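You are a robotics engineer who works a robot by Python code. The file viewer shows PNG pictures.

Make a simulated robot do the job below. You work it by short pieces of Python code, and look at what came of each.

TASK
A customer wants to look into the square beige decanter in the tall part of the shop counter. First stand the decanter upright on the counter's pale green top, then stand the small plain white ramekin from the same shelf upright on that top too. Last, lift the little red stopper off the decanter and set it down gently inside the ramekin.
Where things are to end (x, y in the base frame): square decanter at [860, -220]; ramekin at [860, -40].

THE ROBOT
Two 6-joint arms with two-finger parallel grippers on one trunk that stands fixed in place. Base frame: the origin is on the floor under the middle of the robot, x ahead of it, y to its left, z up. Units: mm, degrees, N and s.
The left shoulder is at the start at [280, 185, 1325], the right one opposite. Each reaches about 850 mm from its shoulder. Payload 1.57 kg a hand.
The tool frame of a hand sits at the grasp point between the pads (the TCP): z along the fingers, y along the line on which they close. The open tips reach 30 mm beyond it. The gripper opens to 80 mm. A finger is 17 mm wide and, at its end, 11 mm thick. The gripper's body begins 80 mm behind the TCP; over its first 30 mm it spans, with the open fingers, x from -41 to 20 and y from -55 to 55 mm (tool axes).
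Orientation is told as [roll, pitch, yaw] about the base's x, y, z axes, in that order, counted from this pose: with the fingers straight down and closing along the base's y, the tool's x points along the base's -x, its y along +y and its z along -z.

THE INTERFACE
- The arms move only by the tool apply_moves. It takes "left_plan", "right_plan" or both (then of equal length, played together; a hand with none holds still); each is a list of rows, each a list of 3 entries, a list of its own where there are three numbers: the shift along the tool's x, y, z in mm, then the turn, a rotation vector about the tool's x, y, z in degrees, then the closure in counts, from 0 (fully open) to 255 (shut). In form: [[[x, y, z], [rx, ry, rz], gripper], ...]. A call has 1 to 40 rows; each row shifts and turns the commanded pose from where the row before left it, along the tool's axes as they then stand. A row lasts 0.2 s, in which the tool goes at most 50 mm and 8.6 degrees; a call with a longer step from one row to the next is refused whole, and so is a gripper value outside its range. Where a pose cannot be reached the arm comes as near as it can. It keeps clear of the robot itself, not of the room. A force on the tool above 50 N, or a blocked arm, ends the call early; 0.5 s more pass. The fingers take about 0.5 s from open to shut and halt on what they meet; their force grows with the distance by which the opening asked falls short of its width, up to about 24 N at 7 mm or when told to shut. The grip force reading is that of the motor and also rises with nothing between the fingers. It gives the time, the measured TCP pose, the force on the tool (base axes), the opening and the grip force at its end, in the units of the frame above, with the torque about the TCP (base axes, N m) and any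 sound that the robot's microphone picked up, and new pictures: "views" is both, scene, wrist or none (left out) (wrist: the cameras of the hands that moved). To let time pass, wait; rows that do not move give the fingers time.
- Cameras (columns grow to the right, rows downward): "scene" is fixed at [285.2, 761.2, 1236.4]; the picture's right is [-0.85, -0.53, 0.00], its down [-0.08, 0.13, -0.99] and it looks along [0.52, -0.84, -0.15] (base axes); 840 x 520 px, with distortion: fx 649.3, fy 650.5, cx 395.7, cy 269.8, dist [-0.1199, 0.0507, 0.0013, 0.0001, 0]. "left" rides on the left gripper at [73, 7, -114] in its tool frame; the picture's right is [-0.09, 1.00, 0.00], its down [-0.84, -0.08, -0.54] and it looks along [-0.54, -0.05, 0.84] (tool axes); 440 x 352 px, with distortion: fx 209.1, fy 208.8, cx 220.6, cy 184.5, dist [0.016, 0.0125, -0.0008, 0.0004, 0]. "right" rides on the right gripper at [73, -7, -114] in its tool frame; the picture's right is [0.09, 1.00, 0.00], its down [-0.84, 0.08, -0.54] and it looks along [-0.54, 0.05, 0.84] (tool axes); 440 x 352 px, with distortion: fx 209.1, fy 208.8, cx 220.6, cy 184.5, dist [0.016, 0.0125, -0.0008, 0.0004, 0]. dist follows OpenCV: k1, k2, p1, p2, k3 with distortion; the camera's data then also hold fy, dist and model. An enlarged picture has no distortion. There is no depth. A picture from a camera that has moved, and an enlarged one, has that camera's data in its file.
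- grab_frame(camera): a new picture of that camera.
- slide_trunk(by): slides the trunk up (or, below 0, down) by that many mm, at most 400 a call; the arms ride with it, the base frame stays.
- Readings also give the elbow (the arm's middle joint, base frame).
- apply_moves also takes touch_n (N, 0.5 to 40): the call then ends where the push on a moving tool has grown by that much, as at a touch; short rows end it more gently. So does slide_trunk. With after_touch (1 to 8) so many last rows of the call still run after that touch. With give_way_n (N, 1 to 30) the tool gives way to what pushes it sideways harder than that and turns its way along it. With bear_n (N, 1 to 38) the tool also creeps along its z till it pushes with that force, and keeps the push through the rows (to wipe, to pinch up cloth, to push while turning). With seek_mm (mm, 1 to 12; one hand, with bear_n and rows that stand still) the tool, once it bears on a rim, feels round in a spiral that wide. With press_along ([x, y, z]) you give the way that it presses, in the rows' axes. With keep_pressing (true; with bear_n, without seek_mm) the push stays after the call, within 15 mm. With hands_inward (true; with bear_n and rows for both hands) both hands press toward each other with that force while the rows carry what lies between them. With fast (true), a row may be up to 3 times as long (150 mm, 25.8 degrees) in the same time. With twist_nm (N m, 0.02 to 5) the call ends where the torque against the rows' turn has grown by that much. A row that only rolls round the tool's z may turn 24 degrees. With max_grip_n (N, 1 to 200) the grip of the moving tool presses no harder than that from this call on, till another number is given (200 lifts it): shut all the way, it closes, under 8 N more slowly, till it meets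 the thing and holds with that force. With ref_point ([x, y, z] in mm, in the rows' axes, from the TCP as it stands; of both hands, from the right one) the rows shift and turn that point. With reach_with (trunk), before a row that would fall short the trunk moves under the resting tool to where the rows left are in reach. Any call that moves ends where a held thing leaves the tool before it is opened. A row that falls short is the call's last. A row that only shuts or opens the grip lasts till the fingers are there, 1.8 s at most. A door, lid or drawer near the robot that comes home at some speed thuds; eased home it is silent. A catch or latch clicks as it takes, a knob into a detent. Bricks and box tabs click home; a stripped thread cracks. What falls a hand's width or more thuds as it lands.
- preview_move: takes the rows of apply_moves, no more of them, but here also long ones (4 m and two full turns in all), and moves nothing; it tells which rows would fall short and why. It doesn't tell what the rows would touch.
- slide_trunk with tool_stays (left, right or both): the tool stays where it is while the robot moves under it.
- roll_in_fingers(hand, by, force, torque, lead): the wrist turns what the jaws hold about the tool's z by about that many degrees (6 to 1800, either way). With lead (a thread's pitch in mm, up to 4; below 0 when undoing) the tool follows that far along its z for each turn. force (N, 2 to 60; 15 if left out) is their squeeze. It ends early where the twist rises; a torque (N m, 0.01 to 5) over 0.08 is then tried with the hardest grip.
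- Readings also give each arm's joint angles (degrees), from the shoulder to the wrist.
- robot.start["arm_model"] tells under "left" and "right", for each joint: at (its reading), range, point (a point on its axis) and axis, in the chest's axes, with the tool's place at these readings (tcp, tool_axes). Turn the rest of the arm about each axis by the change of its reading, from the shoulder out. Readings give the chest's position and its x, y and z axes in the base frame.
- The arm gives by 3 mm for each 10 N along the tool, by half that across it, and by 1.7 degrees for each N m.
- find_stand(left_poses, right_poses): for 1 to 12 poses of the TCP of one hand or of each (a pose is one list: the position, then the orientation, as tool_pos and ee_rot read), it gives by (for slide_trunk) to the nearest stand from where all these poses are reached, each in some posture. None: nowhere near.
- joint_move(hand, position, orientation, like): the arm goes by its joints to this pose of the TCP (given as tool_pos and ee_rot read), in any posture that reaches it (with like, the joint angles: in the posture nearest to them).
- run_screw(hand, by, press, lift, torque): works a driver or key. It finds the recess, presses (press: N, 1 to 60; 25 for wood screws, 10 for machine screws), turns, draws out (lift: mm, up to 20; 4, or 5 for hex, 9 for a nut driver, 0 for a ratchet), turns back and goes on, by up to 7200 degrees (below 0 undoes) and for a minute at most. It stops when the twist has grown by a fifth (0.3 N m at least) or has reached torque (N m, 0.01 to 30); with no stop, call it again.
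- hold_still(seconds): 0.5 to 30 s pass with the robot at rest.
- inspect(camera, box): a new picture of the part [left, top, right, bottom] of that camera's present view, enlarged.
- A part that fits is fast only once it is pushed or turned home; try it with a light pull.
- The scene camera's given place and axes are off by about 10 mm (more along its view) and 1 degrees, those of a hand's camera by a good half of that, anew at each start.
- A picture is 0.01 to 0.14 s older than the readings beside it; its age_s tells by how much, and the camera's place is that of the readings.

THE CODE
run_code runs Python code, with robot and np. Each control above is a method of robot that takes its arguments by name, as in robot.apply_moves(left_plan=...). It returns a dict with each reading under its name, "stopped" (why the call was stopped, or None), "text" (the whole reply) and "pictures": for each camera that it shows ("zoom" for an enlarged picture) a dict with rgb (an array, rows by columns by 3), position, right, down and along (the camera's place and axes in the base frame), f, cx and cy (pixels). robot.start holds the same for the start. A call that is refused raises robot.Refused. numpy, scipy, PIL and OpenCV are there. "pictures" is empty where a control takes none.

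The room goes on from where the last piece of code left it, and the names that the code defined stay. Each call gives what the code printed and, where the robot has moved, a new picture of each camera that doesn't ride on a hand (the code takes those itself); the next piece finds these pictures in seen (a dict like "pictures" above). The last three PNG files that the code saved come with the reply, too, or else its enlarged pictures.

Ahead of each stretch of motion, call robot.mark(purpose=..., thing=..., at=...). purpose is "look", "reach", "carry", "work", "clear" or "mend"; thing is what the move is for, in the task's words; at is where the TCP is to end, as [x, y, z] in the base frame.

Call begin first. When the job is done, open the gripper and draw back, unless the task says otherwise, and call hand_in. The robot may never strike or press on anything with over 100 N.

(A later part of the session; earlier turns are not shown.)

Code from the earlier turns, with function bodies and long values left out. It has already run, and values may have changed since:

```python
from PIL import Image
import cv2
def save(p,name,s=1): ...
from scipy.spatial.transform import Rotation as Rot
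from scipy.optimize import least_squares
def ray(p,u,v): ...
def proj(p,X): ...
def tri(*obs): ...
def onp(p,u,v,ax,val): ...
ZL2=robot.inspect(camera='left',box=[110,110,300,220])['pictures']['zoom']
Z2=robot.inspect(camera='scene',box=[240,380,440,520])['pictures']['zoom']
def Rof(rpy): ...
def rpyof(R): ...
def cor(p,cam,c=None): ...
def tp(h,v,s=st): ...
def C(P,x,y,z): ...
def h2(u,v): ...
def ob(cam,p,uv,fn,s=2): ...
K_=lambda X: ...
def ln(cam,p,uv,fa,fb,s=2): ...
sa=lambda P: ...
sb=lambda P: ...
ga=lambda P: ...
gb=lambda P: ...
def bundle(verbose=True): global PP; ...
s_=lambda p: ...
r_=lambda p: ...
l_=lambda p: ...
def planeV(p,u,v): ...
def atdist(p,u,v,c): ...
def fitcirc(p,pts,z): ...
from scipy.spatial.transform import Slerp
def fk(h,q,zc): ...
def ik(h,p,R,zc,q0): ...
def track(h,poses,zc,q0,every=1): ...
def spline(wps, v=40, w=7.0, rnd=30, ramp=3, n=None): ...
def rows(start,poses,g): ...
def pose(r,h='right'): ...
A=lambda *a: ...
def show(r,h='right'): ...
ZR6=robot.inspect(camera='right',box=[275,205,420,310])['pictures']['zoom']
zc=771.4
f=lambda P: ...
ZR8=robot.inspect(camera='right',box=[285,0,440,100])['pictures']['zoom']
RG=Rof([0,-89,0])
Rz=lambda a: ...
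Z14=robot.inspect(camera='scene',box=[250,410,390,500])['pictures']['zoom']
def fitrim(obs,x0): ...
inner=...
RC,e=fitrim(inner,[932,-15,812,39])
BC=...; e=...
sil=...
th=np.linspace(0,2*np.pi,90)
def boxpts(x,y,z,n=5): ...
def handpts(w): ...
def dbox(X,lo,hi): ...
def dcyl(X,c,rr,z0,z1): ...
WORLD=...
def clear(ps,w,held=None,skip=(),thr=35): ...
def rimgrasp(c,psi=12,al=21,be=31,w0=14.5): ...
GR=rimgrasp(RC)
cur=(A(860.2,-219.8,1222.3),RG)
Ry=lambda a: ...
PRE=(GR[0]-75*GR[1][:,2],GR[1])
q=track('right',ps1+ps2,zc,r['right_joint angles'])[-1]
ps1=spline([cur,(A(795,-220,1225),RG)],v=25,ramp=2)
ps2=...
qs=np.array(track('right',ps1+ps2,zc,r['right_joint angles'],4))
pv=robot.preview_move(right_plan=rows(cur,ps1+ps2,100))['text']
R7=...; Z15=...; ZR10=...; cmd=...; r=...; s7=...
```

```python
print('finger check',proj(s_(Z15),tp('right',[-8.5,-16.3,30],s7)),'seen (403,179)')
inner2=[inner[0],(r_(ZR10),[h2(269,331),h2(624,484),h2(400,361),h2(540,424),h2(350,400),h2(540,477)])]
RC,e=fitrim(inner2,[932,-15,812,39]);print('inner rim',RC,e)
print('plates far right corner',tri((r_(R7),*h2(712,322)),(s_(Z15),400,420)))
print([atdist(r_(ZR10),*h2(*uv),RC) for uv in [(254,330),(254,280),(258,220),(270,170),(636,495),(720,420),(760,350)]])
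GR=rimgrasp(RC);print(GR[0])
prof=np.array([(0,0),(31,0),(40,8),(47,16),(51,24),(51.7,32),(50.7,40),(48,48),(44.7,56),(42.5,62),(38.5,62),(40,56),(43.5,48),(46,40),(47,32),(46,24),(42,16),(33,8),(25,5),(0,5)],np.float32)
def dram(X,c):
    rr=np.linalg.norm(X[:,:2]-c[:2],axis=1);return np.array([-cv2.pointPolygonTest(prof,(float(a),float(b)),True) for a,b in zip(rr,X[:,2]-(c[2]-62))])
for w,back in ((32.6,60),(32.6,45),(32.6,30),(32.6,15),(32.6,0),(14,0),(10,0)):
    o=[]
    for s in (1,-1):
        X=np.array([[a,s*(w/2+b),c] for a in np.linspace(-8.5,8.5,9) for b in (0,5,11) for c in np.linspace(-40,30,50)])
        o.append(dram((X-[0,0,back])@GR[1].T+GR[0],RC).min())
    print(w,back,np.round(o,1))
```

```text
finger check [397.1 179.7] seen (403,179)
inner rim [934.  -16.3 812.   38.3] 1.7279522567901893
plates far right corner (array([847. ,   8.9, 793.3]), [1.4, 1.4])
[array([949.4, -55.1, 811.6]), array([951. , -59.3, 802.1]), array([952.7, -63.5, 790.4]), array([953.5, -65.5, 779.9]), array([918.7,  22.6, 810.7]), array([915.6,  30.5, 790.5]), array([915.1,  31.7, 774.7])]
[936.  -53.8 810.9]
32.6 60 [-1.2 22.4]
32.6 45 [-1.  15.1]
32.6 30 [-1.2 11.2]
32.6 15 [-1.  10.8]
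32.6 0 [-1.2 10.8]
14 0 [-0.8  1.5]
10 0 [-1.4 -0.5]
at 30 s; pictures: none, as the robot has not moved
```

```python
def fcl(G,w,off=(0,0,0)):
    o=[]
    for s in (1,-1):
        X=np.array([[a,s*(w/2+b),c] for a in np.linspace(-8.5,8.5,5) for b in (0,4,8,11) for c in np.linspace(-40,30,48)])
        d=dram((X+np.array(off))@G[1].T+G[0],RC)
        if s==1: o+=[d[X[:,2]<12].min(),d[X[:,2]>=12].min()]
        else: o.append(d.min())
    return np.round(o,1)
for be in (31,35,38):
  for w0 in (11,14):
    for ds in (0,4):
        G=rimgrasp(RC,12,19,be,w0);G=(G[0]+ds*A(.978,.208,0),G[1])
        print(be,w0,ds,G[0],'wrist',(G[0]-225*G[1][:,2]),[ (w,fcl(G,w)) for w in (24,18,12,8)].__repr__().replace('array',''))
```

```text
31 11 0 [933.  -54.  814.6] wrist [736.5 -57.1 924.2] [(24, ([1. , 5.6, 6.9])), (18, ([0.4, 3.2, 3.9])), (12, ([-0.4,  0.6,  0.9])), (8, ([-0.8, -1.1, -1.1]))]
31 11 4 [936.9 -53.1 814.6] wrist [740.4 -56.3 924.2] [(24, ([3. , 3.3, 7. ])), (18, ([2.3, 0.9, 4.1])), (12, ([ 1.2, -1.5,  1.1])), (8, ([ 0.2, -2. , -0.9]))]
31 14 0 [935.5 -53.8 811.6] wrist [739.  -57.  921.2] [(24, ([0.2, 5.2, 6.1])), (18, ([-0.1,  2.8,  3.2])), (12, ([-0.7,  0.3,  0.2])), (8, ([-1.4, -1.4, -1.8]))]
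31 14 4 [939.4 -52.9 811.6] wrist [743.  -56.1 921.2] [(24, ([1.9, 2.7, 6.3])), (18, ([1.3, 0.4, 3.3])), (12, ([ 0.3, -1.9,  0.3])), (8, ([-0.1, -1.9, -1.7]))]
35 11 0 [931.5 -54.2 816.5] wrist [742.5 -51.4 938.5] [(24, ([2.6, 6.4, 7.4])), (18, ([1.7, 3.8, 4.4])), (12, ([0.3, 1.2, 1.4])), (8, ([-0.3, -0.6, -0.6]))]
35 11 4 [935.5 -53.3 816.5] wrist [746.4 -50.6 938.5] [(24, ([4.8, 4.2, 7.5])), (18, ([3.7, 1.8, 4.5])), (12, ([ 2.1, -0.7,  1.5])), (8, ([ 0.9, -2. , -0.4]))]
35 14 0 [933.7 -54.2 813.5] wrist [744.7 -51.4 935.5] [(24, ([1.6, 6.1, 6.8])), (18, ([0.8, 3.6, 3.8])), (12, ([-0.1,  1. ,  0.8])), (8, ([-0.8, -0.7, -1.2]))]
35 14 4 [937.7 -53.4 813.5] wrist [748.6 -50.6 935.5] [(24, ([3.8, 3.8, 6.9])), (18, ([2.8, 1.4, 3.9])), (12, ([ 1.4, -1. ,  0.9])), (8, ([ 0.3, -2.1, -1.1]))]
38 11 0 [930.8 -54.2 817.8] wrist [748.  -46.9 948.7] [(24, ([3.7, 6.8, 7.6])), (18, ([2.5, 4.2, 4.6])), (12, ([0.9, 1.5, 1.6])), (8, ([-0.2, -0.3, -0.4]))]
38 11 4 [934.7 -53.4 817.8] wrist [751.9 -46.1 948.7] [(24, ([6. , 4.8, 7.8])), (18, ([4.6, 2.3, 4.8])), (12, ([ 2.7, -0.3,  1.8])), (8, ([ 1.3, -2. , -0.2]))]
38 14 0 [932.8 -54.3 814.8] wrist [750.  -47.1 945.8] [(24, ([2.8, 6.6, 7.1])), (18, ([1.7, 4. , 4.1])), (12, ([0.4, 1.4, 1.1])), (8, ([-0.6, -0.4, -0.9]))]
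38 14 4 [936.7 -53.5 814.8] wrist [753.9 -46.3 945.8] [(24, ([5.1, 4.5, 7.3])), (18, ([3.8, 2. , 4.3])), (12, ([ 2.1, -0.5,  1.3])), (8, ([ 0.8, -2. , -0.7]))]
at 30 s; pictures: none, as the robot has not moved
```

```python
G=rimgrasp(RC,12,19,35,13);GR=(G[0]+2*A(.978,.208,0),G[1])
cur=((pose(r)[0]+cmd[0])/2,pose(r)[1])
ps=spline([cur,(GR[0]-22*GR[1][:,2]+A(0,0,6),GR[1]),GR],v=18,w=3,rnd=8,ramp=2.5)
track('right',ps,zc,r['right_joint angles'],2)
ws=np.r_[np.linspace(32,25,3),[25]*(len(ps)-3)]
clear(ps,ws);print([fcl(p,w) for p,w in zip(ps,ws)])
plan=rows(cur,ps,255*(1-ws/80))
r=robot.apply_moves(right_plan=plan+[[[0,0,0],[0,0,0],200],[[0,0,0],[0,0,0],225],[[0,0,0],[0,0,0],255],[[0,0,0],[0,0,0],255]],views='wrist');show(r);cmd=ps[-1];s8=r
R8=r['pictures']['right'];save(R8,'r8.png',2)
Z16=robot.inspect(camera='scene',box=[265,370,445,490])['pictures']['zoom']; save(Z16,'z16.png')
Z17=robot.inspect(camera='scene',box=[380,290,560,410])['pictures']['zoom']; save(Z17,'z17.png')
```

```text
0 [874.5 -53.4 846.1] q [-18.3  20.4   0.   98.7 -84.7  16.1  69.8] err 0.0 margin 38.4 wrist [678.4 -52.9 956.3]
2 [898.6 -53.5 838.2] q [-17.4  24.9   0.   91.8 -69.3  16.3  54.8] err 0.0 margin 42.9 wrist [706.4 -51.6 955.2]
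4 [924.6 -53.6 824.5] q [-16.4  30.2   0.   84.9 -58.7  17.   44.3] err 0.0 margin 48.2 wrist [735.5 -50.9 946.5]
6 [935.  -53.8 814.5] q [-16.   32.5   0.   83.  -59.4  16.5  44.9] err 0.0 margin 50.5 wrist [745.9 -51.  936.4]
{('finger', 'shelf'): (33.0, 6), ('finger', 'bowl'): (27.8, 6), ('body', 'plates'): (32.5, 6), ('cam', 'bowl'): (33.8, 6), ('wrist', 'top'): (7.8, 3)}
[array([22.7,  4.2, 28.9]), array([14.2,  1.1, 21.9]), array([ 6.1,  3.6, 13.7]), array([ 6.2,  6. , 10.3]), array([5.3, 9.6, 8.8]), array([3.8, 6.5, 7.9]), array([3.1, 5.5, 7.6])]
{'stopped': None, 'time_s': 33.0, 'right_tool_pos': [934.2, -54.1, 815.8], 'right_ee_rot': [-31.1, -51.0, 36.9], 'right_ft_force': [-0.2, -0.8, 3.0], 'right_torque': [0.08, 0.12, -0.03], 'right_grip_width': 17.9, 'right_grip_force': 21.3, 'right_joint angles': [-16.0, 32.4, 0.0, 83.1, -60.4, 16.4, 46.0], 'chest position': [280.3, -0.7, 771.4]}
at 33 s; pictures: scene, r8.png, z16.png, z17.png
```

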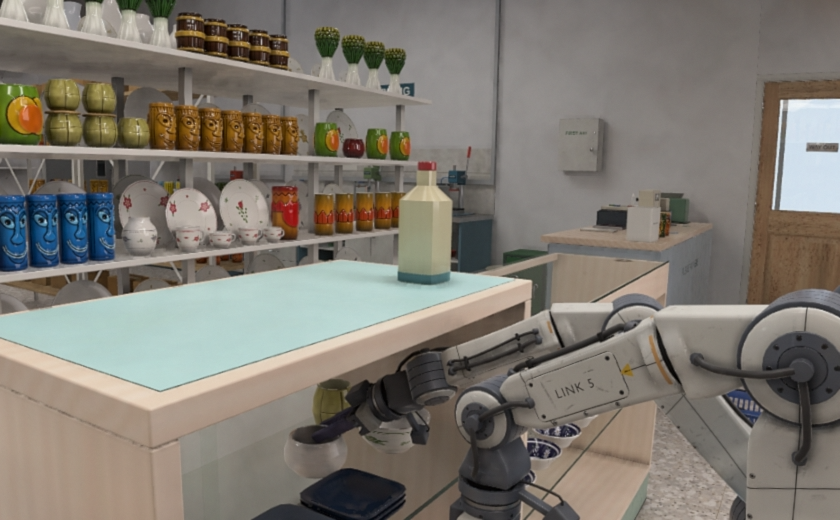

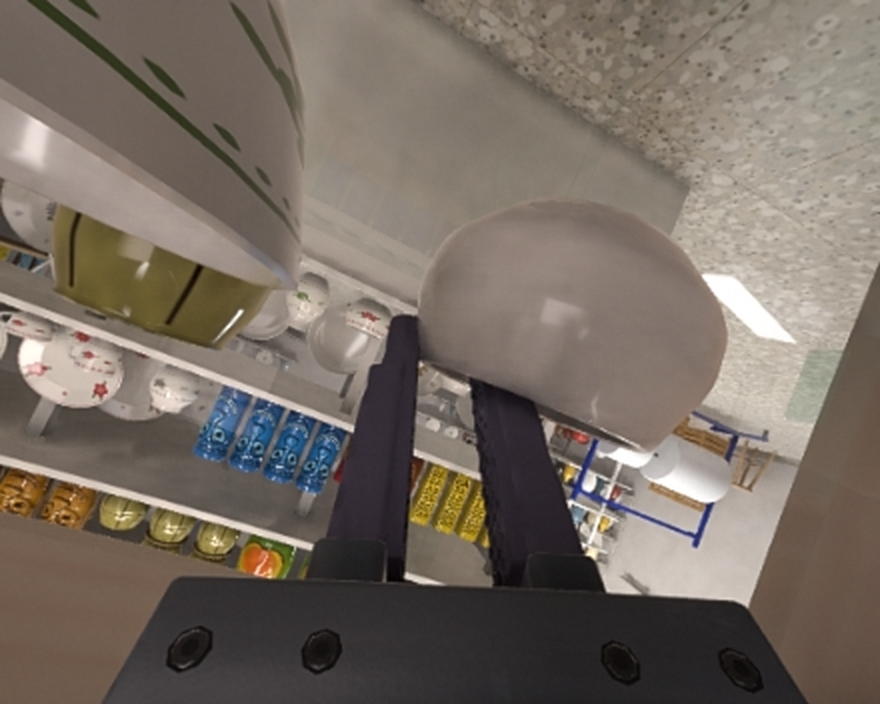

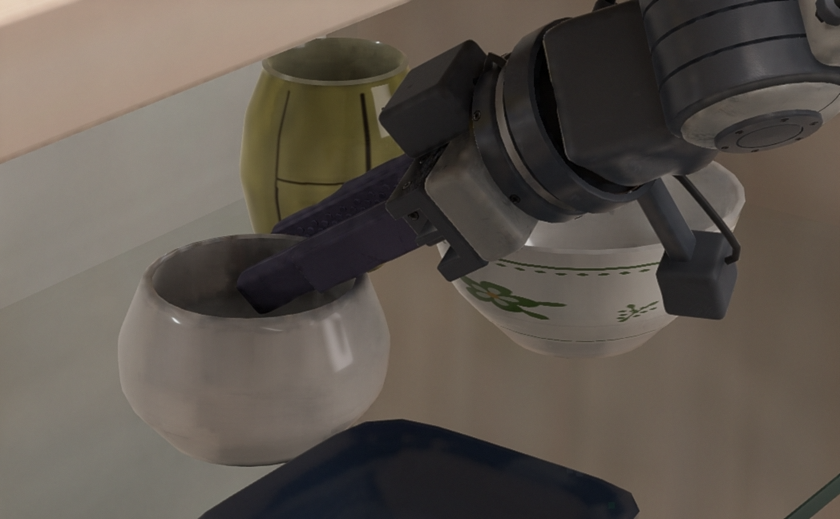

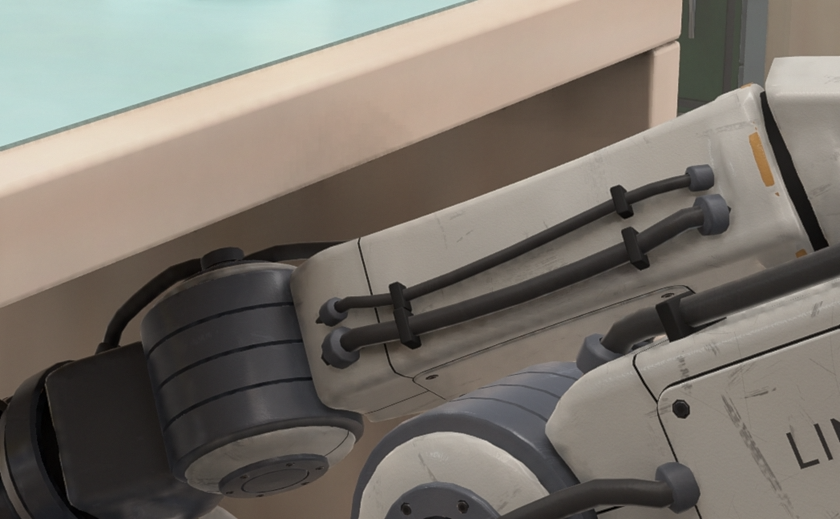

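```python
x=robot.inspect(camera='right',box=[180,85,380,245]);ZR11=x['pictures']['zoom']; save(ZR11,'zr11.png',2);print(x['text'])
Z18=robot.inspect(camera='scene',box=[255,400,395,490])['pictures']['zoom']; save(Z18,'z18.png')
```

```text
2.20 times; it has an f, cx and cy of its own
at 33 s; pictures: zr11.png, z18.png
```

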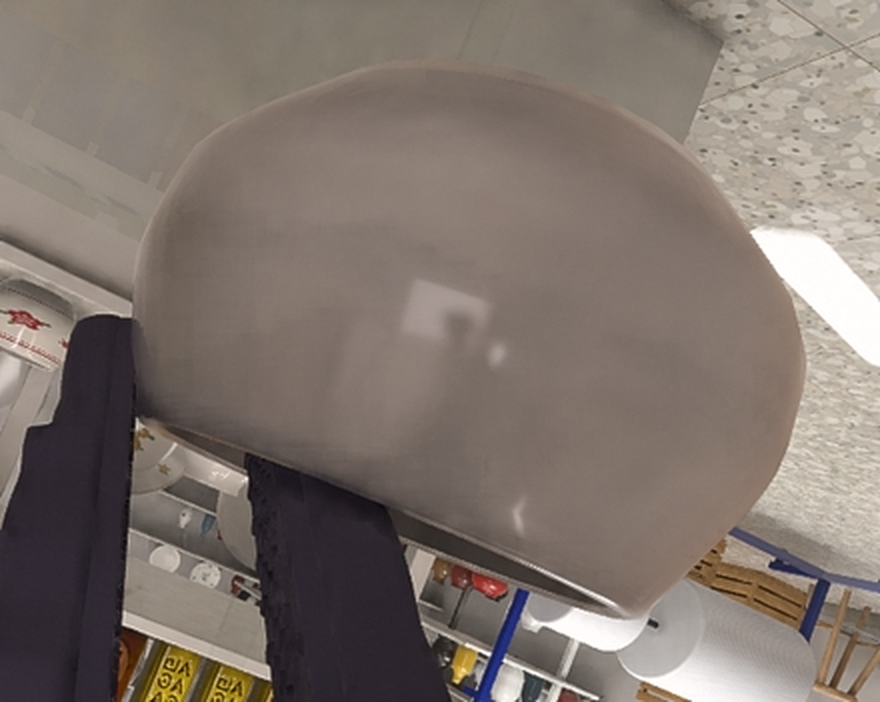

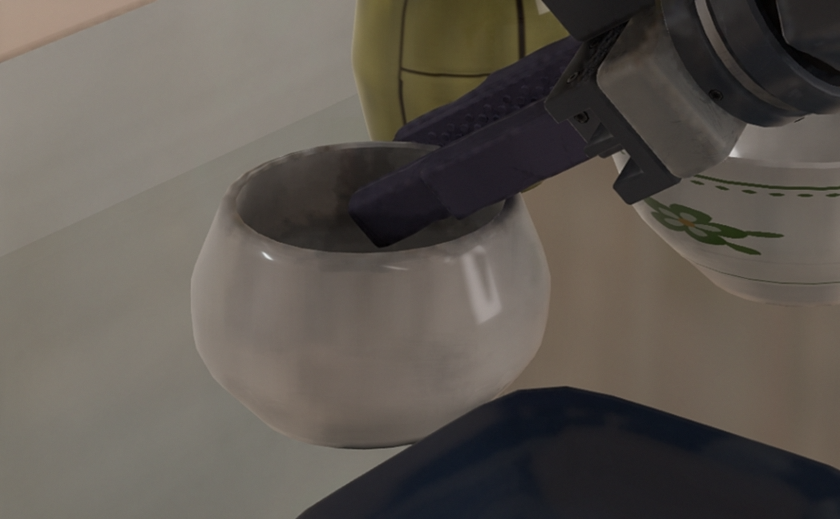

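```python
def fitrim6(obs,x0,rad=38.3):
    th=np.linspace(0,2*np.pi,1440)
    def res(c):
        X=Rot.from_rotvec(np.radians([c[3]-100,c[4]-100,0])).apply(np.stack([rad*np.cos(th),rad*np.sin(th),0*th],1))+c[:3];out=[]
        for p,pts in obs:
            uv=proj(p,X)
            for a in pts:
                d=uv-np.array(a);i=np.argmin((d**2).sum(1));t=uv[(i+1)%1439]-uv[i-1];t/=np.linalg.norm(t);out.append(d[i,0]*t[1]-d[i,1]*t[0])
        return out
    s=least_squares(res,[*x0,100,100],diff_step=1e-5);s.x[3:]-=100;return s.x,np.abs(s.fun).max()
x0,e=fitrim6(inner2,RC[:3]);print('before',x0,e)
x1,e=fitrim6([(s_(Z18),[(236,203),(505,203),(370,147),(370,253),(280,161),(280,241),(460,237)]),(r_(ZR11),[h2(160,426),h2(615,607),h2(420,521),h2(420,548),h2(230,447),h2(540,570)])],RC[:3]);print('now',x1,e)
Rr=Rot.from_rotvec(np.radians([x1[3],x1[4],0])).as_matrix()
p,R=pose(r)
for s in (1,-1):
    X=np.array([[a,s*(17.9/2+b),c] for a in np.linspace(-8.5,8.5,5) for b in (0,4,8,11) for c in np.linspace(-40,30,71)])
    d=dram((X@R.T+p-x1[:3])@Rr,A(0,0,0))
    for m in (X[:,2]<12,X[:,2]>=12):
        i=np.argmin(np.where(m,d,99));print(s,X[i],round(d[i],1))
print('rim centre in tool',R.T@(x1[:3]-p),'axis',np.round(R.T@Rr[:,2],3).tolist())
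```

```text
before [934.  -16.2 812.    0.2  -0.5] 1.62821723938946
now [940.1 -23.4 811.3  -0.   -0.7] 2.8170061857510467
1 [  8.5  19.9 -22. ] 4.5
1 [-8.5  8.9 30. ] 10.9
-1 [ 8.5 -8.9 11. ] -1.9
-1 [ 8.5 -8.9 13. ] -2.2
rim centre in tool [-11.1  28.8   7. ] axis [-0.771, -0.322, -0.55]
at 33 s; pictures: none, as the robot has not moved
```

```python
robot.mark(purpose='carry',thing='small plain white ramekin',at=[854,-71,1110])
ps=spline([cmd,(cmd[0]+A(-4,0,16),Ry(-2)@cmd[1])],v=8,ramp=2)
clear(ps,18)
r=robot.apply_moves(right_plan=rows(cmd,ps,255),views='wrist');show(r);cmd=ps[-1];s9=r
ZR12=robot.inspect(camera='right',box=[180,85,380,245])['pictures']['zoom']; save(ZR12,'zr12.png',2)
Z19=robot.inspect(camera='scene',box=[255,400,395,490])['pictures']['zoom']; save(Z19,'z19.png')
```

```text
{('finger', 'bowl'): (30.7, 0), ('body', 'plates'): (34.3, 0), ('cam', 'bowl'): (34.8, 0), ('wrist', 'top'): (16.2, 3)}
{'stopped': None, 'time_s': 34.2, 'right_tool_pos': [929.6, -54.6, 831.2], 'right_ee_rot': [-33.3, -52.0, 38.7], 'right_ft_force': [0.6, 0.3, -1.1], 'right_torque': [-0.04, 0.07, -0.01], 'right_grip_width': 16.1, 'right_grip_force': 16.6, 'right_joint angles': [-16.4, 30.5, 0.0, 84.3, -64.9, 16.7, 50.0], 'chest position': [280.4, -0.7, 771.3]}
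at 34 s; pictures: scene, zr12.png, z19.png
```

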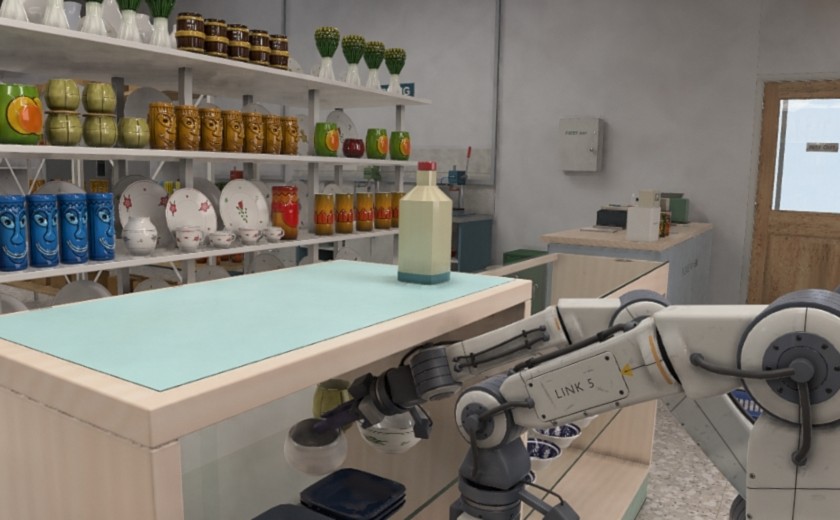

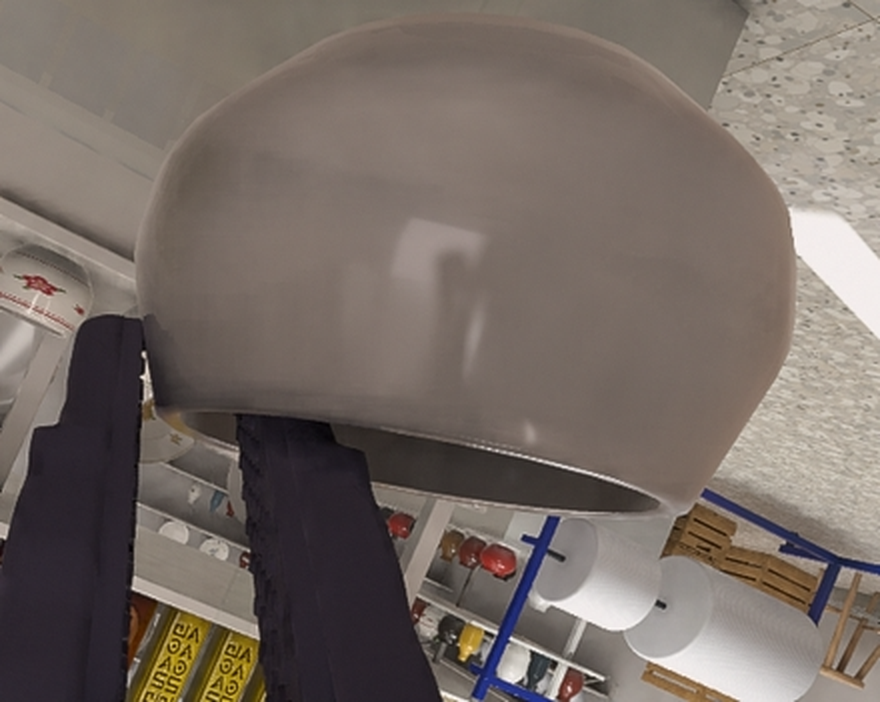

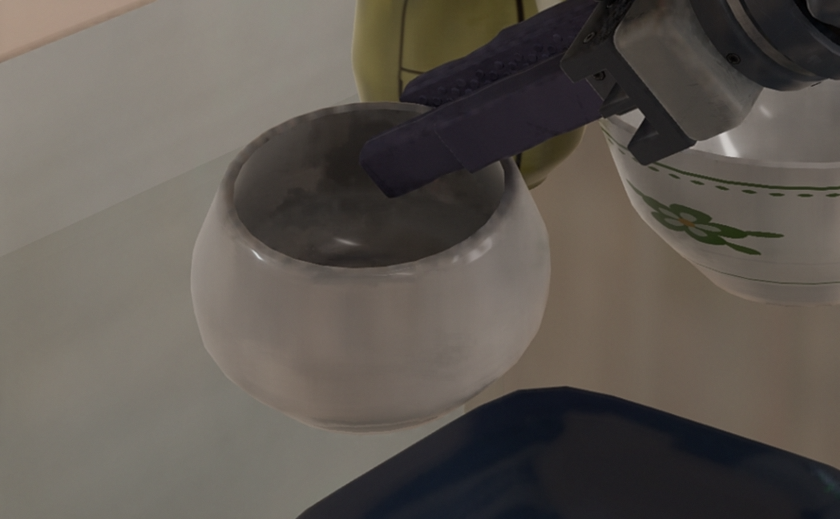

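```python
x2,e=fitrim6([(s_(Z19),[(234,195),(505,180),(370,107),(370,268),(280,133),(280,250),(460,243)]),(r_(ZR12),[h2(184,414),h2(660,505),h2(420,436),h2(420,490),h2(540,461),h2(540,507)])],x1[:3]+[0,0,5]);print('now',x2,e)
for x,s,w in ((x1,s8,17.9),(x2,s9,16.1)):
    Rr=Rot.from_rotvec(np.radians([x[3],x[4],0])).as_matrix();p,R=pose(s)
    print('lowest',(x[:3]+Rr@A(0,0,-61))[2]-31*np.sin(np.radians(np.hypot(x[3],x[4]))),'tool y in ramekin',np.round(Rr.T@R[:,1],2).tolist())
    for sg in (1,-1):
        for a,c in ((-8.5,30),(0,30),(8.5,30),(8.5,20),(8.5,10),(8.5,0),(8.5,-10),(-8.5,20)):
            X=Rr.T@(p+R@A(a,sg*w/2,c)-x[:3]);print(sg,a,c,'r %.1f az %.0f z %.1f'%(np.hypot(*X[:2]),np.degrees(np.arctan2(X[1],X[0])),X[2]),'d',dram(X[None],A(0,0,0)))
Z20=robot.inspect(camera='scene',box=[255,400,395,490])['pictures']['zoom']; save(Z20,'z20.png')
```

```text
now [938.5 -21.1 816.6 -10.9  -7.1] 1.3961524222581416
lowest 749.8878471034559 tool y in ramekin [-0.2, 0.93, -0.32]
1 -8.5 30 r 29.3 az -42 z -8.3 d [10.9]
1 0 30 r 28.7 az -53 z -14.8 d [13.9]
1 8.5 30 r 29.1 az -63 z -21.4 d [15.9]
1 8.5 20 r 26.3 az -80 z -15.9 d [16.5]
1 8.5 10 r 26.1 az -98 z -10.4 d [14.6]
1 8.5 0 r 28.3 az -115 z -4.9 d [11.]
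1 8.5 -10 r 32.7 az -129 z 0.6 d [5.9]
1 -8.5 20 r 23.7 az -55 z -2.8 d [15.1]
-1 -8.5 30 r 44.2 az -55 z -2.5 d [0.7]
-1 0 30 r 44.6 az -62 z -9.0 d [-1.2]
-1 8.5 30 r 45.7 az -69 z -15.6 d [-1.7]
-1 8.5 20 r 43.3 az -79 z -10.1 d [-1.4]
-1 8.5 10 r 42.4 az -90 z -4.6 d [-1.7]
-1 8.5 0 r 43.1 az -101 z 0.9 d [1.1]
-1 8.5 -10 r 45.3 az -112 z 6.4 d [7.]
-1 -8.5 20 r 39.9 az -65 z 3.0 d [3.]
lowest 750.2387615573587 tool y in ramekin [-0.21, 0.97, -0.13]
1 -8.5 30 r 30.2 az -50 z -3.8 d [9.]
1 0 30 r 29.0 az -60 z -10.4 d [11.8]
1 8.5 30 r 28.8 az -71 z -17.0 d [14.7]
1 8.5 20 r 28.2 az -87 z -10.9 d [12.8]
1 8.5 10 r 29.7 az -102 z -4.8 d [9.7]
1 8.5 0 r 33.1 az -115 z 1.3 d [5.6]
1 8.5 -10 r 37.8 az -125 z 7.4 d [7.4]
1 -8.5 20 r 26.7 az -65 z 2.3 d [12.]
-1 -8.5 30 r 45.0 az -60 z -1.6 d [1.8]
-1 0 30 r 44.5 az -66 z -8.3 d [-1.]
-1 8.5 30 r 44.7 az -73 z -14.9 d [-0.9]
-1 8.5 20 r 44.0 az -83 z -8.8 d [-1.7]
-1 8.5 10 r 44.7 az -94 z -2.7 d [1.1]
-1 8.5 0 r 46.7 az -103 z 3.4 d [5.4]
-1 8.5 -10 r 50.0 az -112 z 9.5 d [12.1]
-1 -8.5 20 r 42.4 az -69 z 4.5 d [4.5]
at 34 s; pictures: z20.png
```

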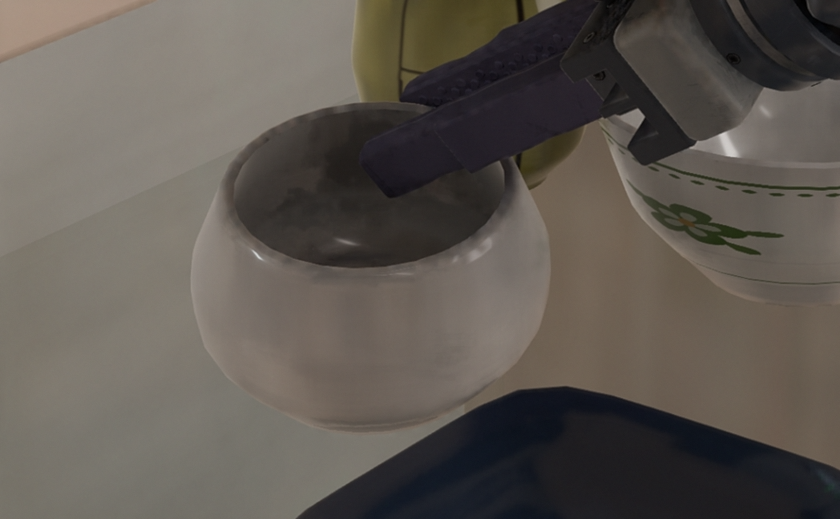

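```python
acc=[robot.inspect(camera='scene',box=[255,400,395,490])['pictures']['zoom'] for i in range(4)]
Z21=dict(acc[0]);Z21['rgb']=np.mean([a['rgb'] for a in acc],0)
def enh(p,box,lo=35,hi=120,s=3):
    a=np.asarray(p['rgb'],float)[box[1]:box[3],box[0]:box[2]];a=np.clip((a-lo)/(hi-lo),0,1)*255
    return cv2.resize(a.astype(np.uint8),None,fx=s,fy=s,interpolation=cv2.INTER_CUBIC)
Image.fromarray(enh(Z21,(220,90,520,290))).save('e1.png')
Image.fromarray(enh(Z14,(250,80,550,230))).save('e2.png')
Image.fromarray(enh(Z18,(220,125,520,275))).save('e3.png')
```

```text
at 34 s; pictures: e1.png, e2.png, e3.png
```

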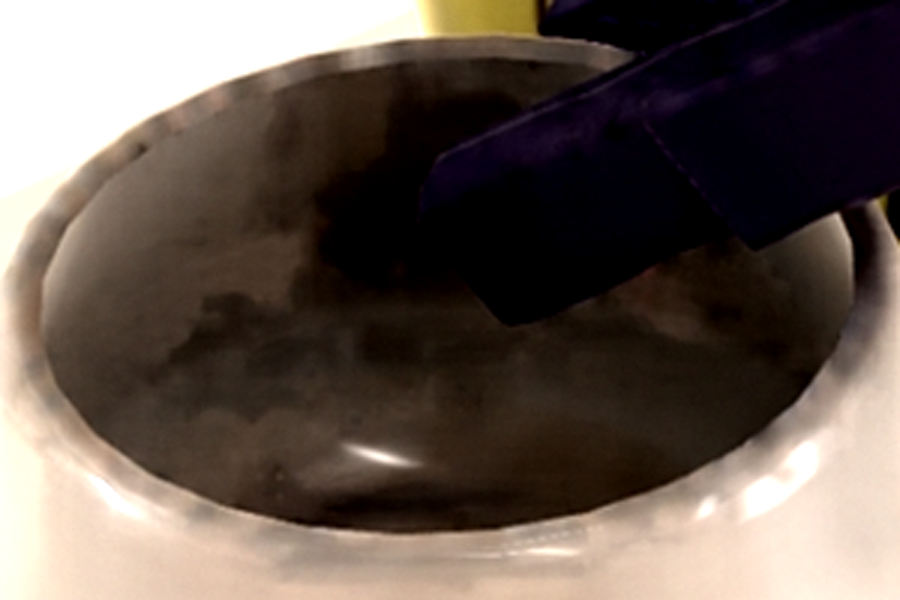

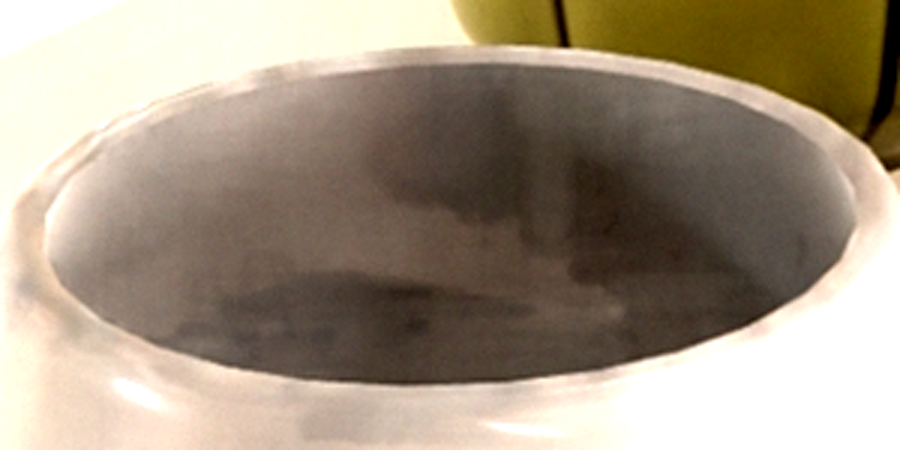

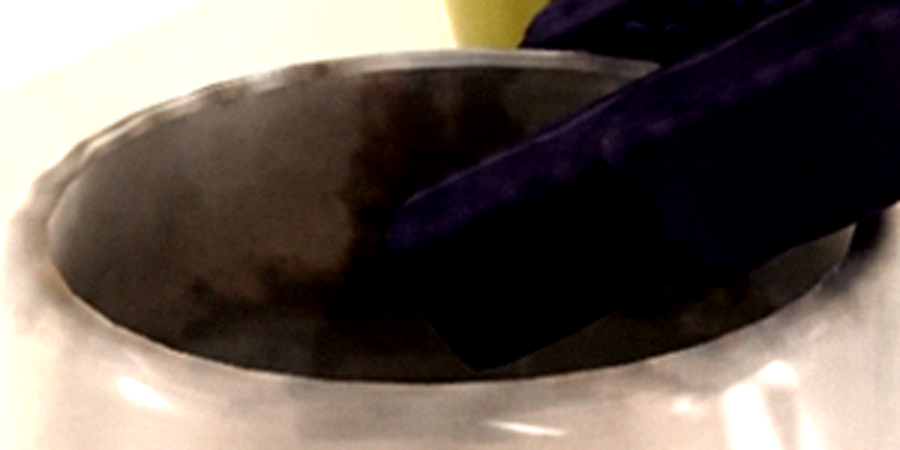

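```python
r=robot.hold_still(seconds=0.8);show(r);s10=r
ZR13=robot.inspect(camera='right',box=[180,85,380,245])['pictures']['zoom']; save(ZR13,'zr13.png',2)
Z22=robot.inspect(camera='scene',box=[255,400,395,490])['pictures']['zoom']; save(Z22,'z22.png')
print(r['text'])
```

```text
{'stopped': None, 'time_s': 35.0, 'right_tool_pos': [929.6, -54.7, 831.5], 'right_ee_rot': [-33.4, -52.2, 38.6], 'right_ft_force': [0.4, -0.6, -2.8], 'right_torque': [-0.05, 0.03, 0.02], 'right_grip_width': 16.0, 'right_grip_force': 16.7, 'right_joint angles': [-16.4, 30.5, 0.0, 84.3, -64.9, 16.7, 50.1], 'chest position': [280.4, -0.7, 771.3]}
time_s: 35.0
left_tool_pos: [551.3, 156.6, 766.6]
left_ee_rot: [0.1, 0.0, 0.0]
left_ft_force: [0.6, 0.6, 0.4]
left_mean force: [-0.14, -0.26, 0.26]
left_torque: [0.0, 0.02, 0.02]
left_grip_width: 80.0
left_grip_force: 0.0
left_joint angles: [-6.1, -6.0, 0.0, 124.9, 0.0, 61.0, 6.1]
left_elbow: [280.7, 184.7, 1100.5]
right_tool_pos: [929.6, -54.7, 831.5]
right_ee_rot: [-33.4, -52.2, 38.6]
right_ft_force: [0.4, -0.6, -2.8]
right_mean force: [0.1, -0.26, -2.06]
right_torque: [-0.05, 0.03, 0.02]
right_grip_width: 16.0
right_grip_force: 16.7
right_joint angles: [-16.4, 30.5, 0.0, 84.3, -64.9, 16.7, 50.1]
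right_elbow: [467.7, -129.1, 1037.7]
trunk travel left (down, up): [-367.0, 623.0]
chest position: [280.4, -0.7, 771.3]
chest axes: [[1.0, 0.0, -0.0002], [0.0, 1.0, 0.0], [0.0002, 0.0, 1.0]]
at 35 s; pictures: scene, zr13.png, z22.png
```

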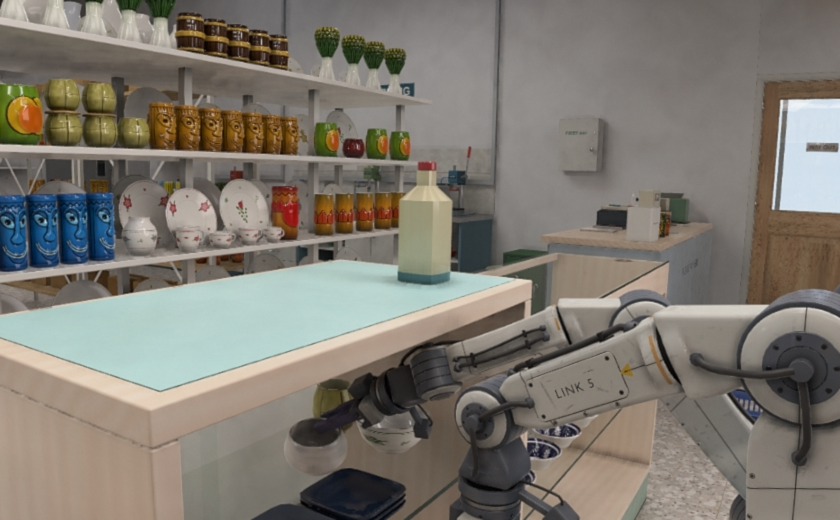

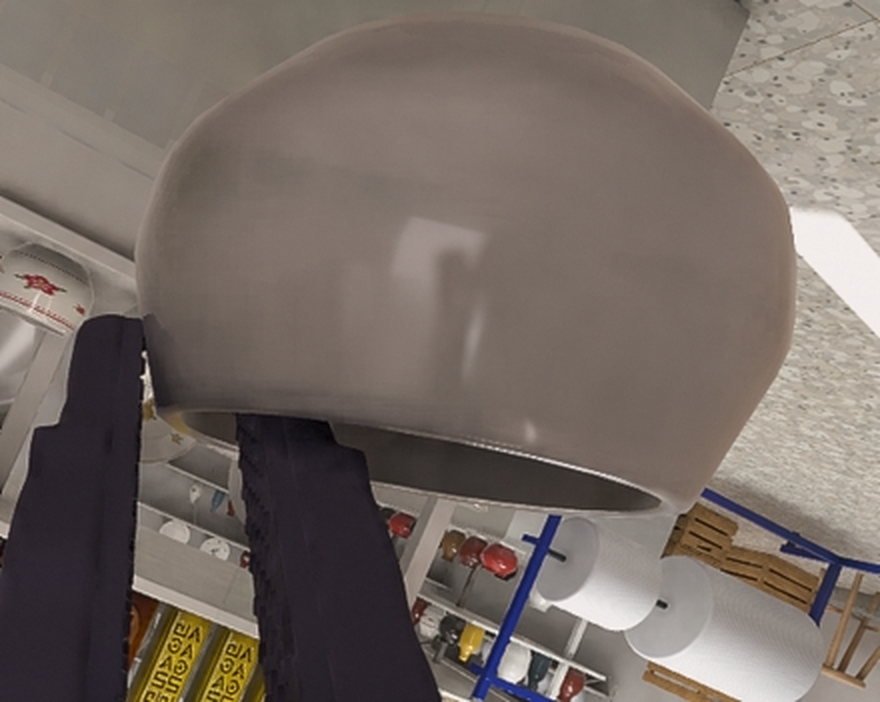

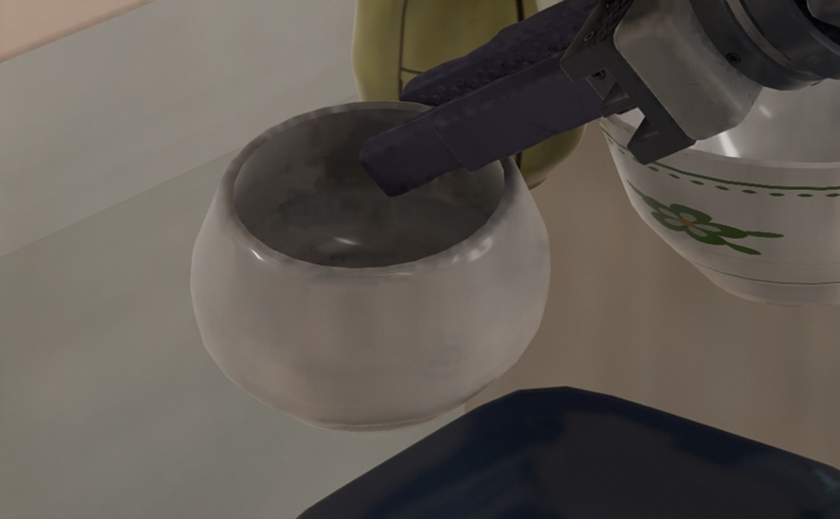

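```python
p8,R8_=pose(s8);W=p8-225*R8_[:,2]
print('wrist',W,[atdist(s_(Z17),*uv,W)-W for uv in ((222,249),(295,268),(145,312),(300,243))])
cur=((pose(r)[0]+cmd[0])/2,pose(r)[1])
Rr=Rot.from_rotvec(np.radians([x2[3],x2[4],0])).as_matrix()
ax=Rr[:,2];dn=A(ax[0],ax[1],0);dn/=np.linalg.norm(dn)
piv=x2[:3]+Rr@(A(0,0,-61)+30*dn);print('pivot',piv)
cnew=piv+Rr.T@(x2[:3]-piv);print('rim centre when level',cnew)
gp=cur[0]+cur[1]@A(8,0,22);gp2=piv+Rr.T@(gp-piv)
Rx=lambda a:Rot.from_euler('x',a,degrees=True).as_matrix()
def handR(az,tilt,roll):
    return Rz(az)@Ry(tilt)@Rx(roll)@Rof([0,-90,0])
def azt(R):
    return Rot.from_matrix(R@Rof([0,-90,0]).T).as_euler('xyz',degrees=True)[::-1]
print('now az,tilt,roll',azt(cur[1]),'level',azt(Rr.T@cur[1]))
a_=azt(Rr.T@cur[1]);RL=handR(a_[0]-1,a_[1]-3,a_[2]);LV=(gp2-RL@A(8,0,22),RL);print('level pose',LV[0])
RN=handR(1,34.5,11)
yv=RN[:,1];n=-A(yv[0],yv[1],0);n/=np.linalg.norm(n);t=A(-n[1],n[0],0)
tipl=A(cnew[0],cnew[1],811.5)+n*36.5+t*11+A(0,0,-26)
G2=(tipl-RN@A(8.5,0,30),RN);print('G2',G2[0],'wrist',G2[0]-225*RN[:,2],'alpha',np.degrees(np.arcsin(-yv[2])))
for w in (38,26):
  for sg in (1,-1):
    print(w,sg,[ '(%.0f,%.0f,%.0f)'%(np.hypot(*X[:2]),np.degrees(np.arctan2(X[1],X[0])),X[2]) for X in [G2[0]+RN@A(a,sg*w/2,c)-cnew for a,c in ((-8.5,30),(8.5,30),(8.5,20),(8.5,10),(8.5,0),(8.5,-10),(8.5,-15))]])
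psa=spline([cur,LV],v=7,w=4,ramp=2);psb=spline([LV,G2],v=7,w=6,ramp=2)
track('right',psa+psb,zc,r['right_joint angles']);clear(psa,18);clear(psb,38)
```

```text
wrist [744.7 -51.1 937. ] [array([ 9.4,  5.3, 44.4]), array([-12.1,  -6.8,  38.7]), array([31.5, 17.8, 21.6]), array([-13.3,  -7.5,  47.4])]
pivot [930.   -8.1 750.5]
rim centre when level [946.4 -33.3 811.5]
now az,tilt,roll [ -1.2  30.8 -23.1] level [ 6.4 37.4 -9.6]
level pose [938.6 -68.5 819.5]
G2 [934.1 -72.6 809.4] wrist [748.7 -75.8 936.8] alpha -9.04735230363574
38 1 ['(29,-49,-9)', '(21,-63,-23)', '(19,-87,-17)', '(20,-111,-12)', '(25,-129,-6)', '(30,-141,-0)', '(34,-145,3)']
38 -1 ['(61,-75,-15)', '(56,-84,-29)', '(56,-92,-23)', '(57,-101,-18)', '(60,-108,-12)', '(63,-116,-6)', '(65,-119,-3)']
26 1 ['(33,-57,-10)', '(26,-70,-24)', '(25,-89,-18)', '(26,-107,-13)', '(30,-123,-7)', '(35,-134,-1)', '(38,-138,2)']
26 -1 ['(56,-73,-14)', '(51,-83,-28)', '(50,-92,-22)', '(51,-101,-17)', '(54,-110,-11)', '(57,-118,-5)', '(59,-121,-3)']
0 [931.1 -55.7 829.8] q [-16.   30.6   0.   84.2 -62.6  16.   48.7] err 0.0 margin 48.6 wrist [738.7 -53.6 946.3]
1 [933.2 -59.3 826.9] q [-14.8  30.9   0.   83.7 -54.6  14.4  42.8] err 0.0 margin 48.9 wrist [742.8 -62.4 946.8]
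2 [935.7 -63.4 823.6] q [-13.5  31.3   0.   83.  -43.2  13.   33.8] err 0.0 margin 49.3 wrist [747.8 -72.9 947. ]
3 [937.8 -67.  820.7] q [-12.3  31.6   0.   82.3 -31.7  12.2  24.4] err 0.0 margin 49.6 wrist [752.  -82.  946.8]
4 [938.6 -68.5 819.5] q [-11.8  31.8   0.   82.1 -26.6  12.   20.1] err 0.0 margin 49.8 wrist [753.8 -85.8 946.6]
5 [938.3 -68.8 818.7] q [-11.9  31.8   0.   82.3 -28.7  11.9  24.1] err 0.0 margin 49.8 wrist [753.2 -85.  945.7]
6 [937.4 -69.6 816.7] q [-12.2  31.8   0.   82.8 -33.6  12.   33.5] err 0.0 margin 49.8 wrist [752.  -83.1 943.5]
7 [936.3 -70.5 814.4] q [-12.5  31.8   0.   83.3 -38.8  12.3  44.2] err 0.0 margin 49.8 wrist [750.7 -80.8 941.1]
8 [935.3 -71.5 812.1] q [-12.8  31.8   0.   83.7 -43.3  12.8  54. ] err 0.0 margin 49.8 wrist [749.6 -78.5 939. ]
9 [934.4 -72.3 810.2] q [-13.   31.8   0.   83.9 -46.5  13.3  61.7] err 0.0 margin 49.8 wrist [748.9 -76.6 937.4]
10 [934.1 -72.6 809.4] q [-13.1  31.9   0.   84.  -47.6  13.6  64.7] err 0.0 margin 49.9 wrist [748.6 -75.8 936.7]
{('finger', 'bowl'): (19.1, 4), ('cam', 'bowl'): (24.3, 4), ('wrist', 'top'): (15.3, 1)}
{('finger', 'shelf'): (29.8, 5), ('finger', 'bowl'): (-1.9, 5), ('body', 'bowl'): (15.9, 5), ('cam', 'plates'): (27.7, 5), ('cam', 'bowl'): (26.1, 0), ('wrist', 'top'): (16.9, 0)}
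at 35 s; pictures: none, as the robot has not moved
```

```python
RL=handR(2,34,a_[2]);LV=(gp2+A(-9,12,-0.7)-RL@A(8,0,22),RL)
psa=spline([cur,LV],v=7,w=4,ramp=2);clear(psa,18)
robot.mark(purpose='mend',thing='small plain white ramekin',at=[925,-60,809])
r=robot.apply_moves(right_plan=rows(cur,psa,255)+[[[0,0,0],[0,0,0],190],[[0,0,0],[0,0,0],160]],views='wrist');show(r);cmd=psa[-1];s11=r
ZR14=robot.inspect(camera='right',box=[180,85,380,245])['pictures']['zoom']; save(ZR14,'zr14.png',2)
Z23=robot.inspect(camera='scene',box=[255,400,395,490])['pictures']['zoom']; save(Z23,'z23.png')
```

```text
{('finger', 'bowl'): (25.7, 4), ('wrist', 'top'): (16.0, 0)}
{'stopped': None, 'time_s': 36.7, 'right_tool_pos': [929.6, -55.8, 819.8], 'right_ee_rot': [-13.9, -55.0, 19.0], 'right_ft_force': [0.8, 0.1, 0.1], 'right_torque': [0.01, -0.03, -0.01], 'right_grip_width': 29.6, 'right_grip_force': 0.1, 'right_joint angles': [-14.8, 30.9, 0.0, 84.2, -48.5, 14.0, 45.3], 'chest position': [280.4, -0.7, 771.4]}
at 37 s; pictures: scene, zr14.png, z23.png
```

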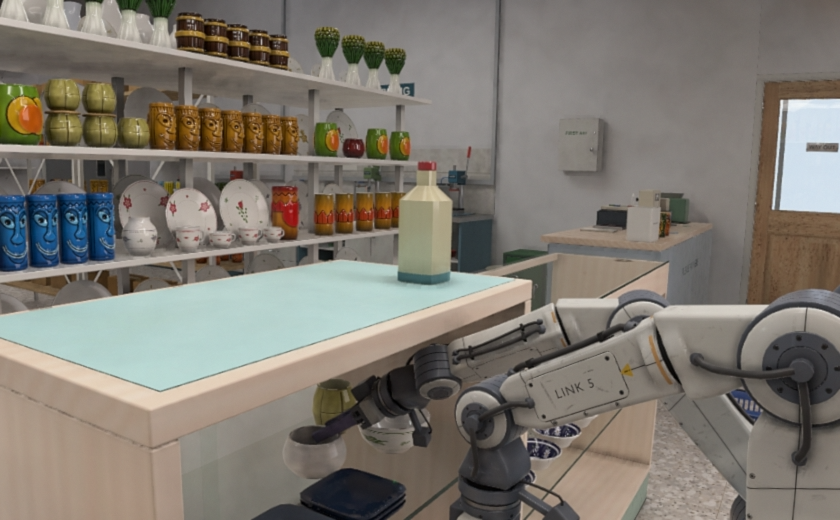

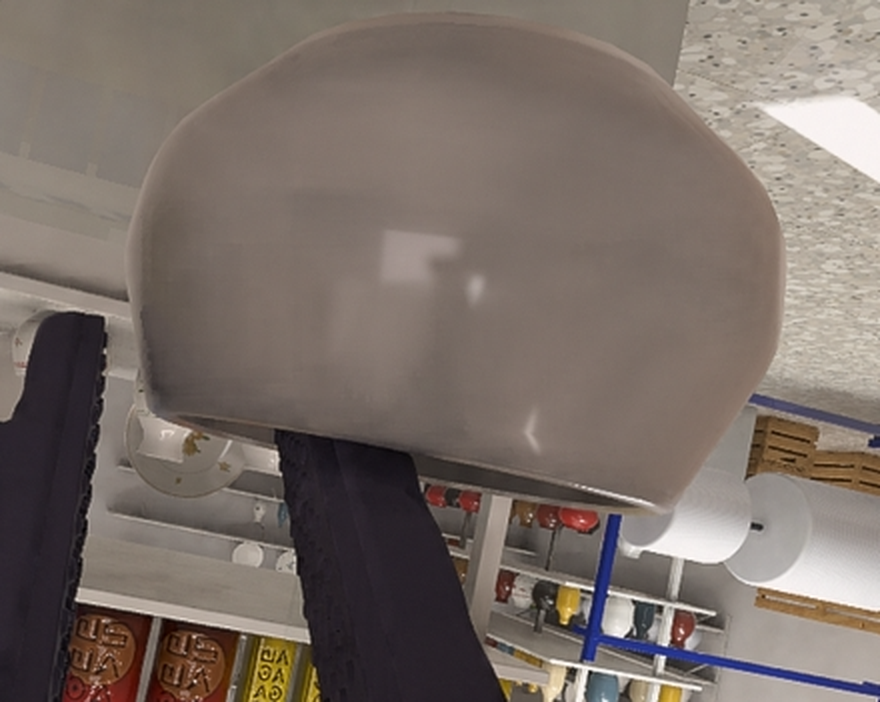

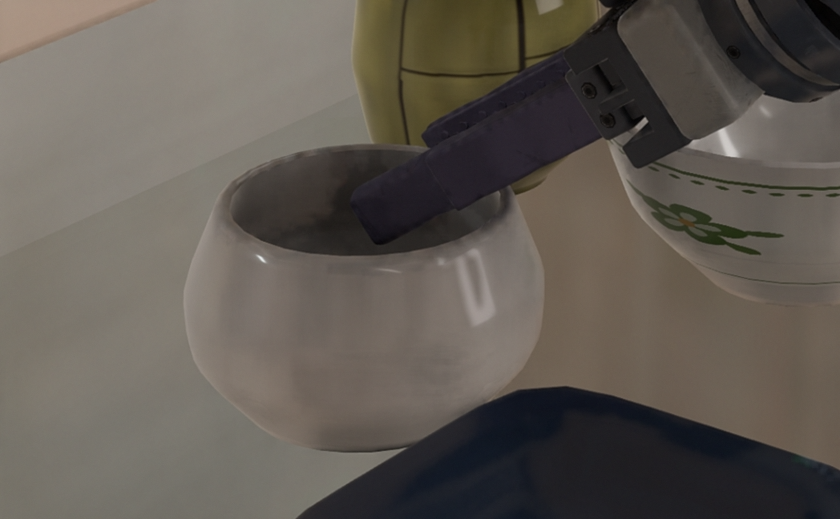

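```python
x3,e=fitrim6([(s_(Z23),[(229,205),(499,204),(364,149),(364,255),(274,163),(274,243),(454,239)]),(r_(ZR14),[h2(165,416),h2(645,505),h2(420,457),h2(420,478),h2(540,478),h2(540,499)])],RC[:3]);print('now',x3,e)
RN=handR(0,34.5,10)
yv=RN[:,1];n=-A(yv[0],yv[1],0);n/=np.linalg.norm(n);t=A(-n[1],n[0],0)
tipl=A(x3[0],x3[1],811.5)+n*36+t*10+A(0,0,-26)
G2=(tipl-RN@A(8.5,0,30),RN);print('G2',G2[0],'wrist',G2[0]-225*RN[:,2],'alpha',np.degrees(np.arcsin(-yv[2])))
for w in (36,27):
  for sg in (1,-1):
    print(w,sg,[ '(%.0f,%.0f,%.0f)'%(np.hypot(*X[:2]),np.degrees(np.arctan2(X[1],X[0])),X[2]) for X in [G2[0]+RN@A(a,sg*w/2,c)-x3[:3] for a,c in ((-8.5,30),(8.5,30),(8.5,20),(8.5,10),(8.5,0),(8.5,-10),(8.5,-15))]])
cur=((pose(r)[0]+cmd[0])/2,pose(r)[1])
psb=spline([cur,G2],v=7,w=6,ramp=2);clear(psb,36)
```

```text
now [940.5 -21.1 811.7  -0.2  -0. ] 2.014277891113645
G2 [926.8 -59.4 809.4] wrist [741.4 -59.4 936.8] alpha -8.227733597132694
36 1 ['(28,-51,-10)', '(21,-67,-24)', '(19,-90,-18)', '(21,-114,-12)', '(25,-131,-7)', '(31,-142,-1)', '(35,-147,2)']
36 -1 ['(59,-76,-15)', '(55,-85,-29)', '(55,-94,-23)', '(56,-102,-17)', '(58,-110,-12)', '(61,-117,-6)', '(63,-121,-3)']
27 1 ['(32,-57,-11)', '(25,-72,-24)', '(24,-91,-19)', '(25,-110,-13)', '(29,-126,-7)', '(35,-137,-2)', '(38,-141,1)']
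27 -1 ['(55,-75,-14)', '(50,-84,-28)', '(50,-94,-23)', '(51,-103,-17)', '(54,-111,-11)', '(57,-119,-6)', '(59,-123,-3)']
{('finger', 'shelf'): (30.3, 5), ('finger', 'bowl'): (10.3, 5), ('body', 'bowl'): (17.5, 5), ('cam', 'plates'): (14.0, 5), ('wrist', 'top'): (18.9, 0)}
at 37 s; pictures: none, as the robot has not moved
```

```python
ws=np.r_[np.linspace(32,36,3),[36]*(len(psb)-3)]
r=robot.apply_moves(right_plan=rows(cur,psb,255*(1-ws/80))+[[[0,0,0],[0,0,0],175],[[0,0,0],[0,0,0],255],[[0,0,0],[0,0,0],255]],views='wrist');show(r);cmd=psb[-1];s12=r
ZR15=robot.inspect(camera='right',box=[170,100,370,260])['pictures']['zoom']; save(ZR15,'zr15.png',2)
Z24=robot.inspect(camera='scene',box=[255,400,395,490])['pictures']['zoom']; save(Z24,'z24.png')
```

```text
{'stopped': None, 'time_s': 39.7, 'right_tool_pos': [927.3, -61.2, 810.5], 'right_ee_rot': [14.5, -54.3, -17.6], 'right_ft_force': [0.3, -1.1, 2.7], 'right_torque': [-0.11, 0.01, 0.02], 'right_grip_width': 21.2, 'right_grip_force': 23.3, 'right_joint angles': [-15.1, 31.1, 0.0, 85.1, -54.2, 15.3, 72.0], 'chest position': [280.3, -0.7, 771.4]}
at 40 s; pictures: scene, zr15.png, z24.png
```

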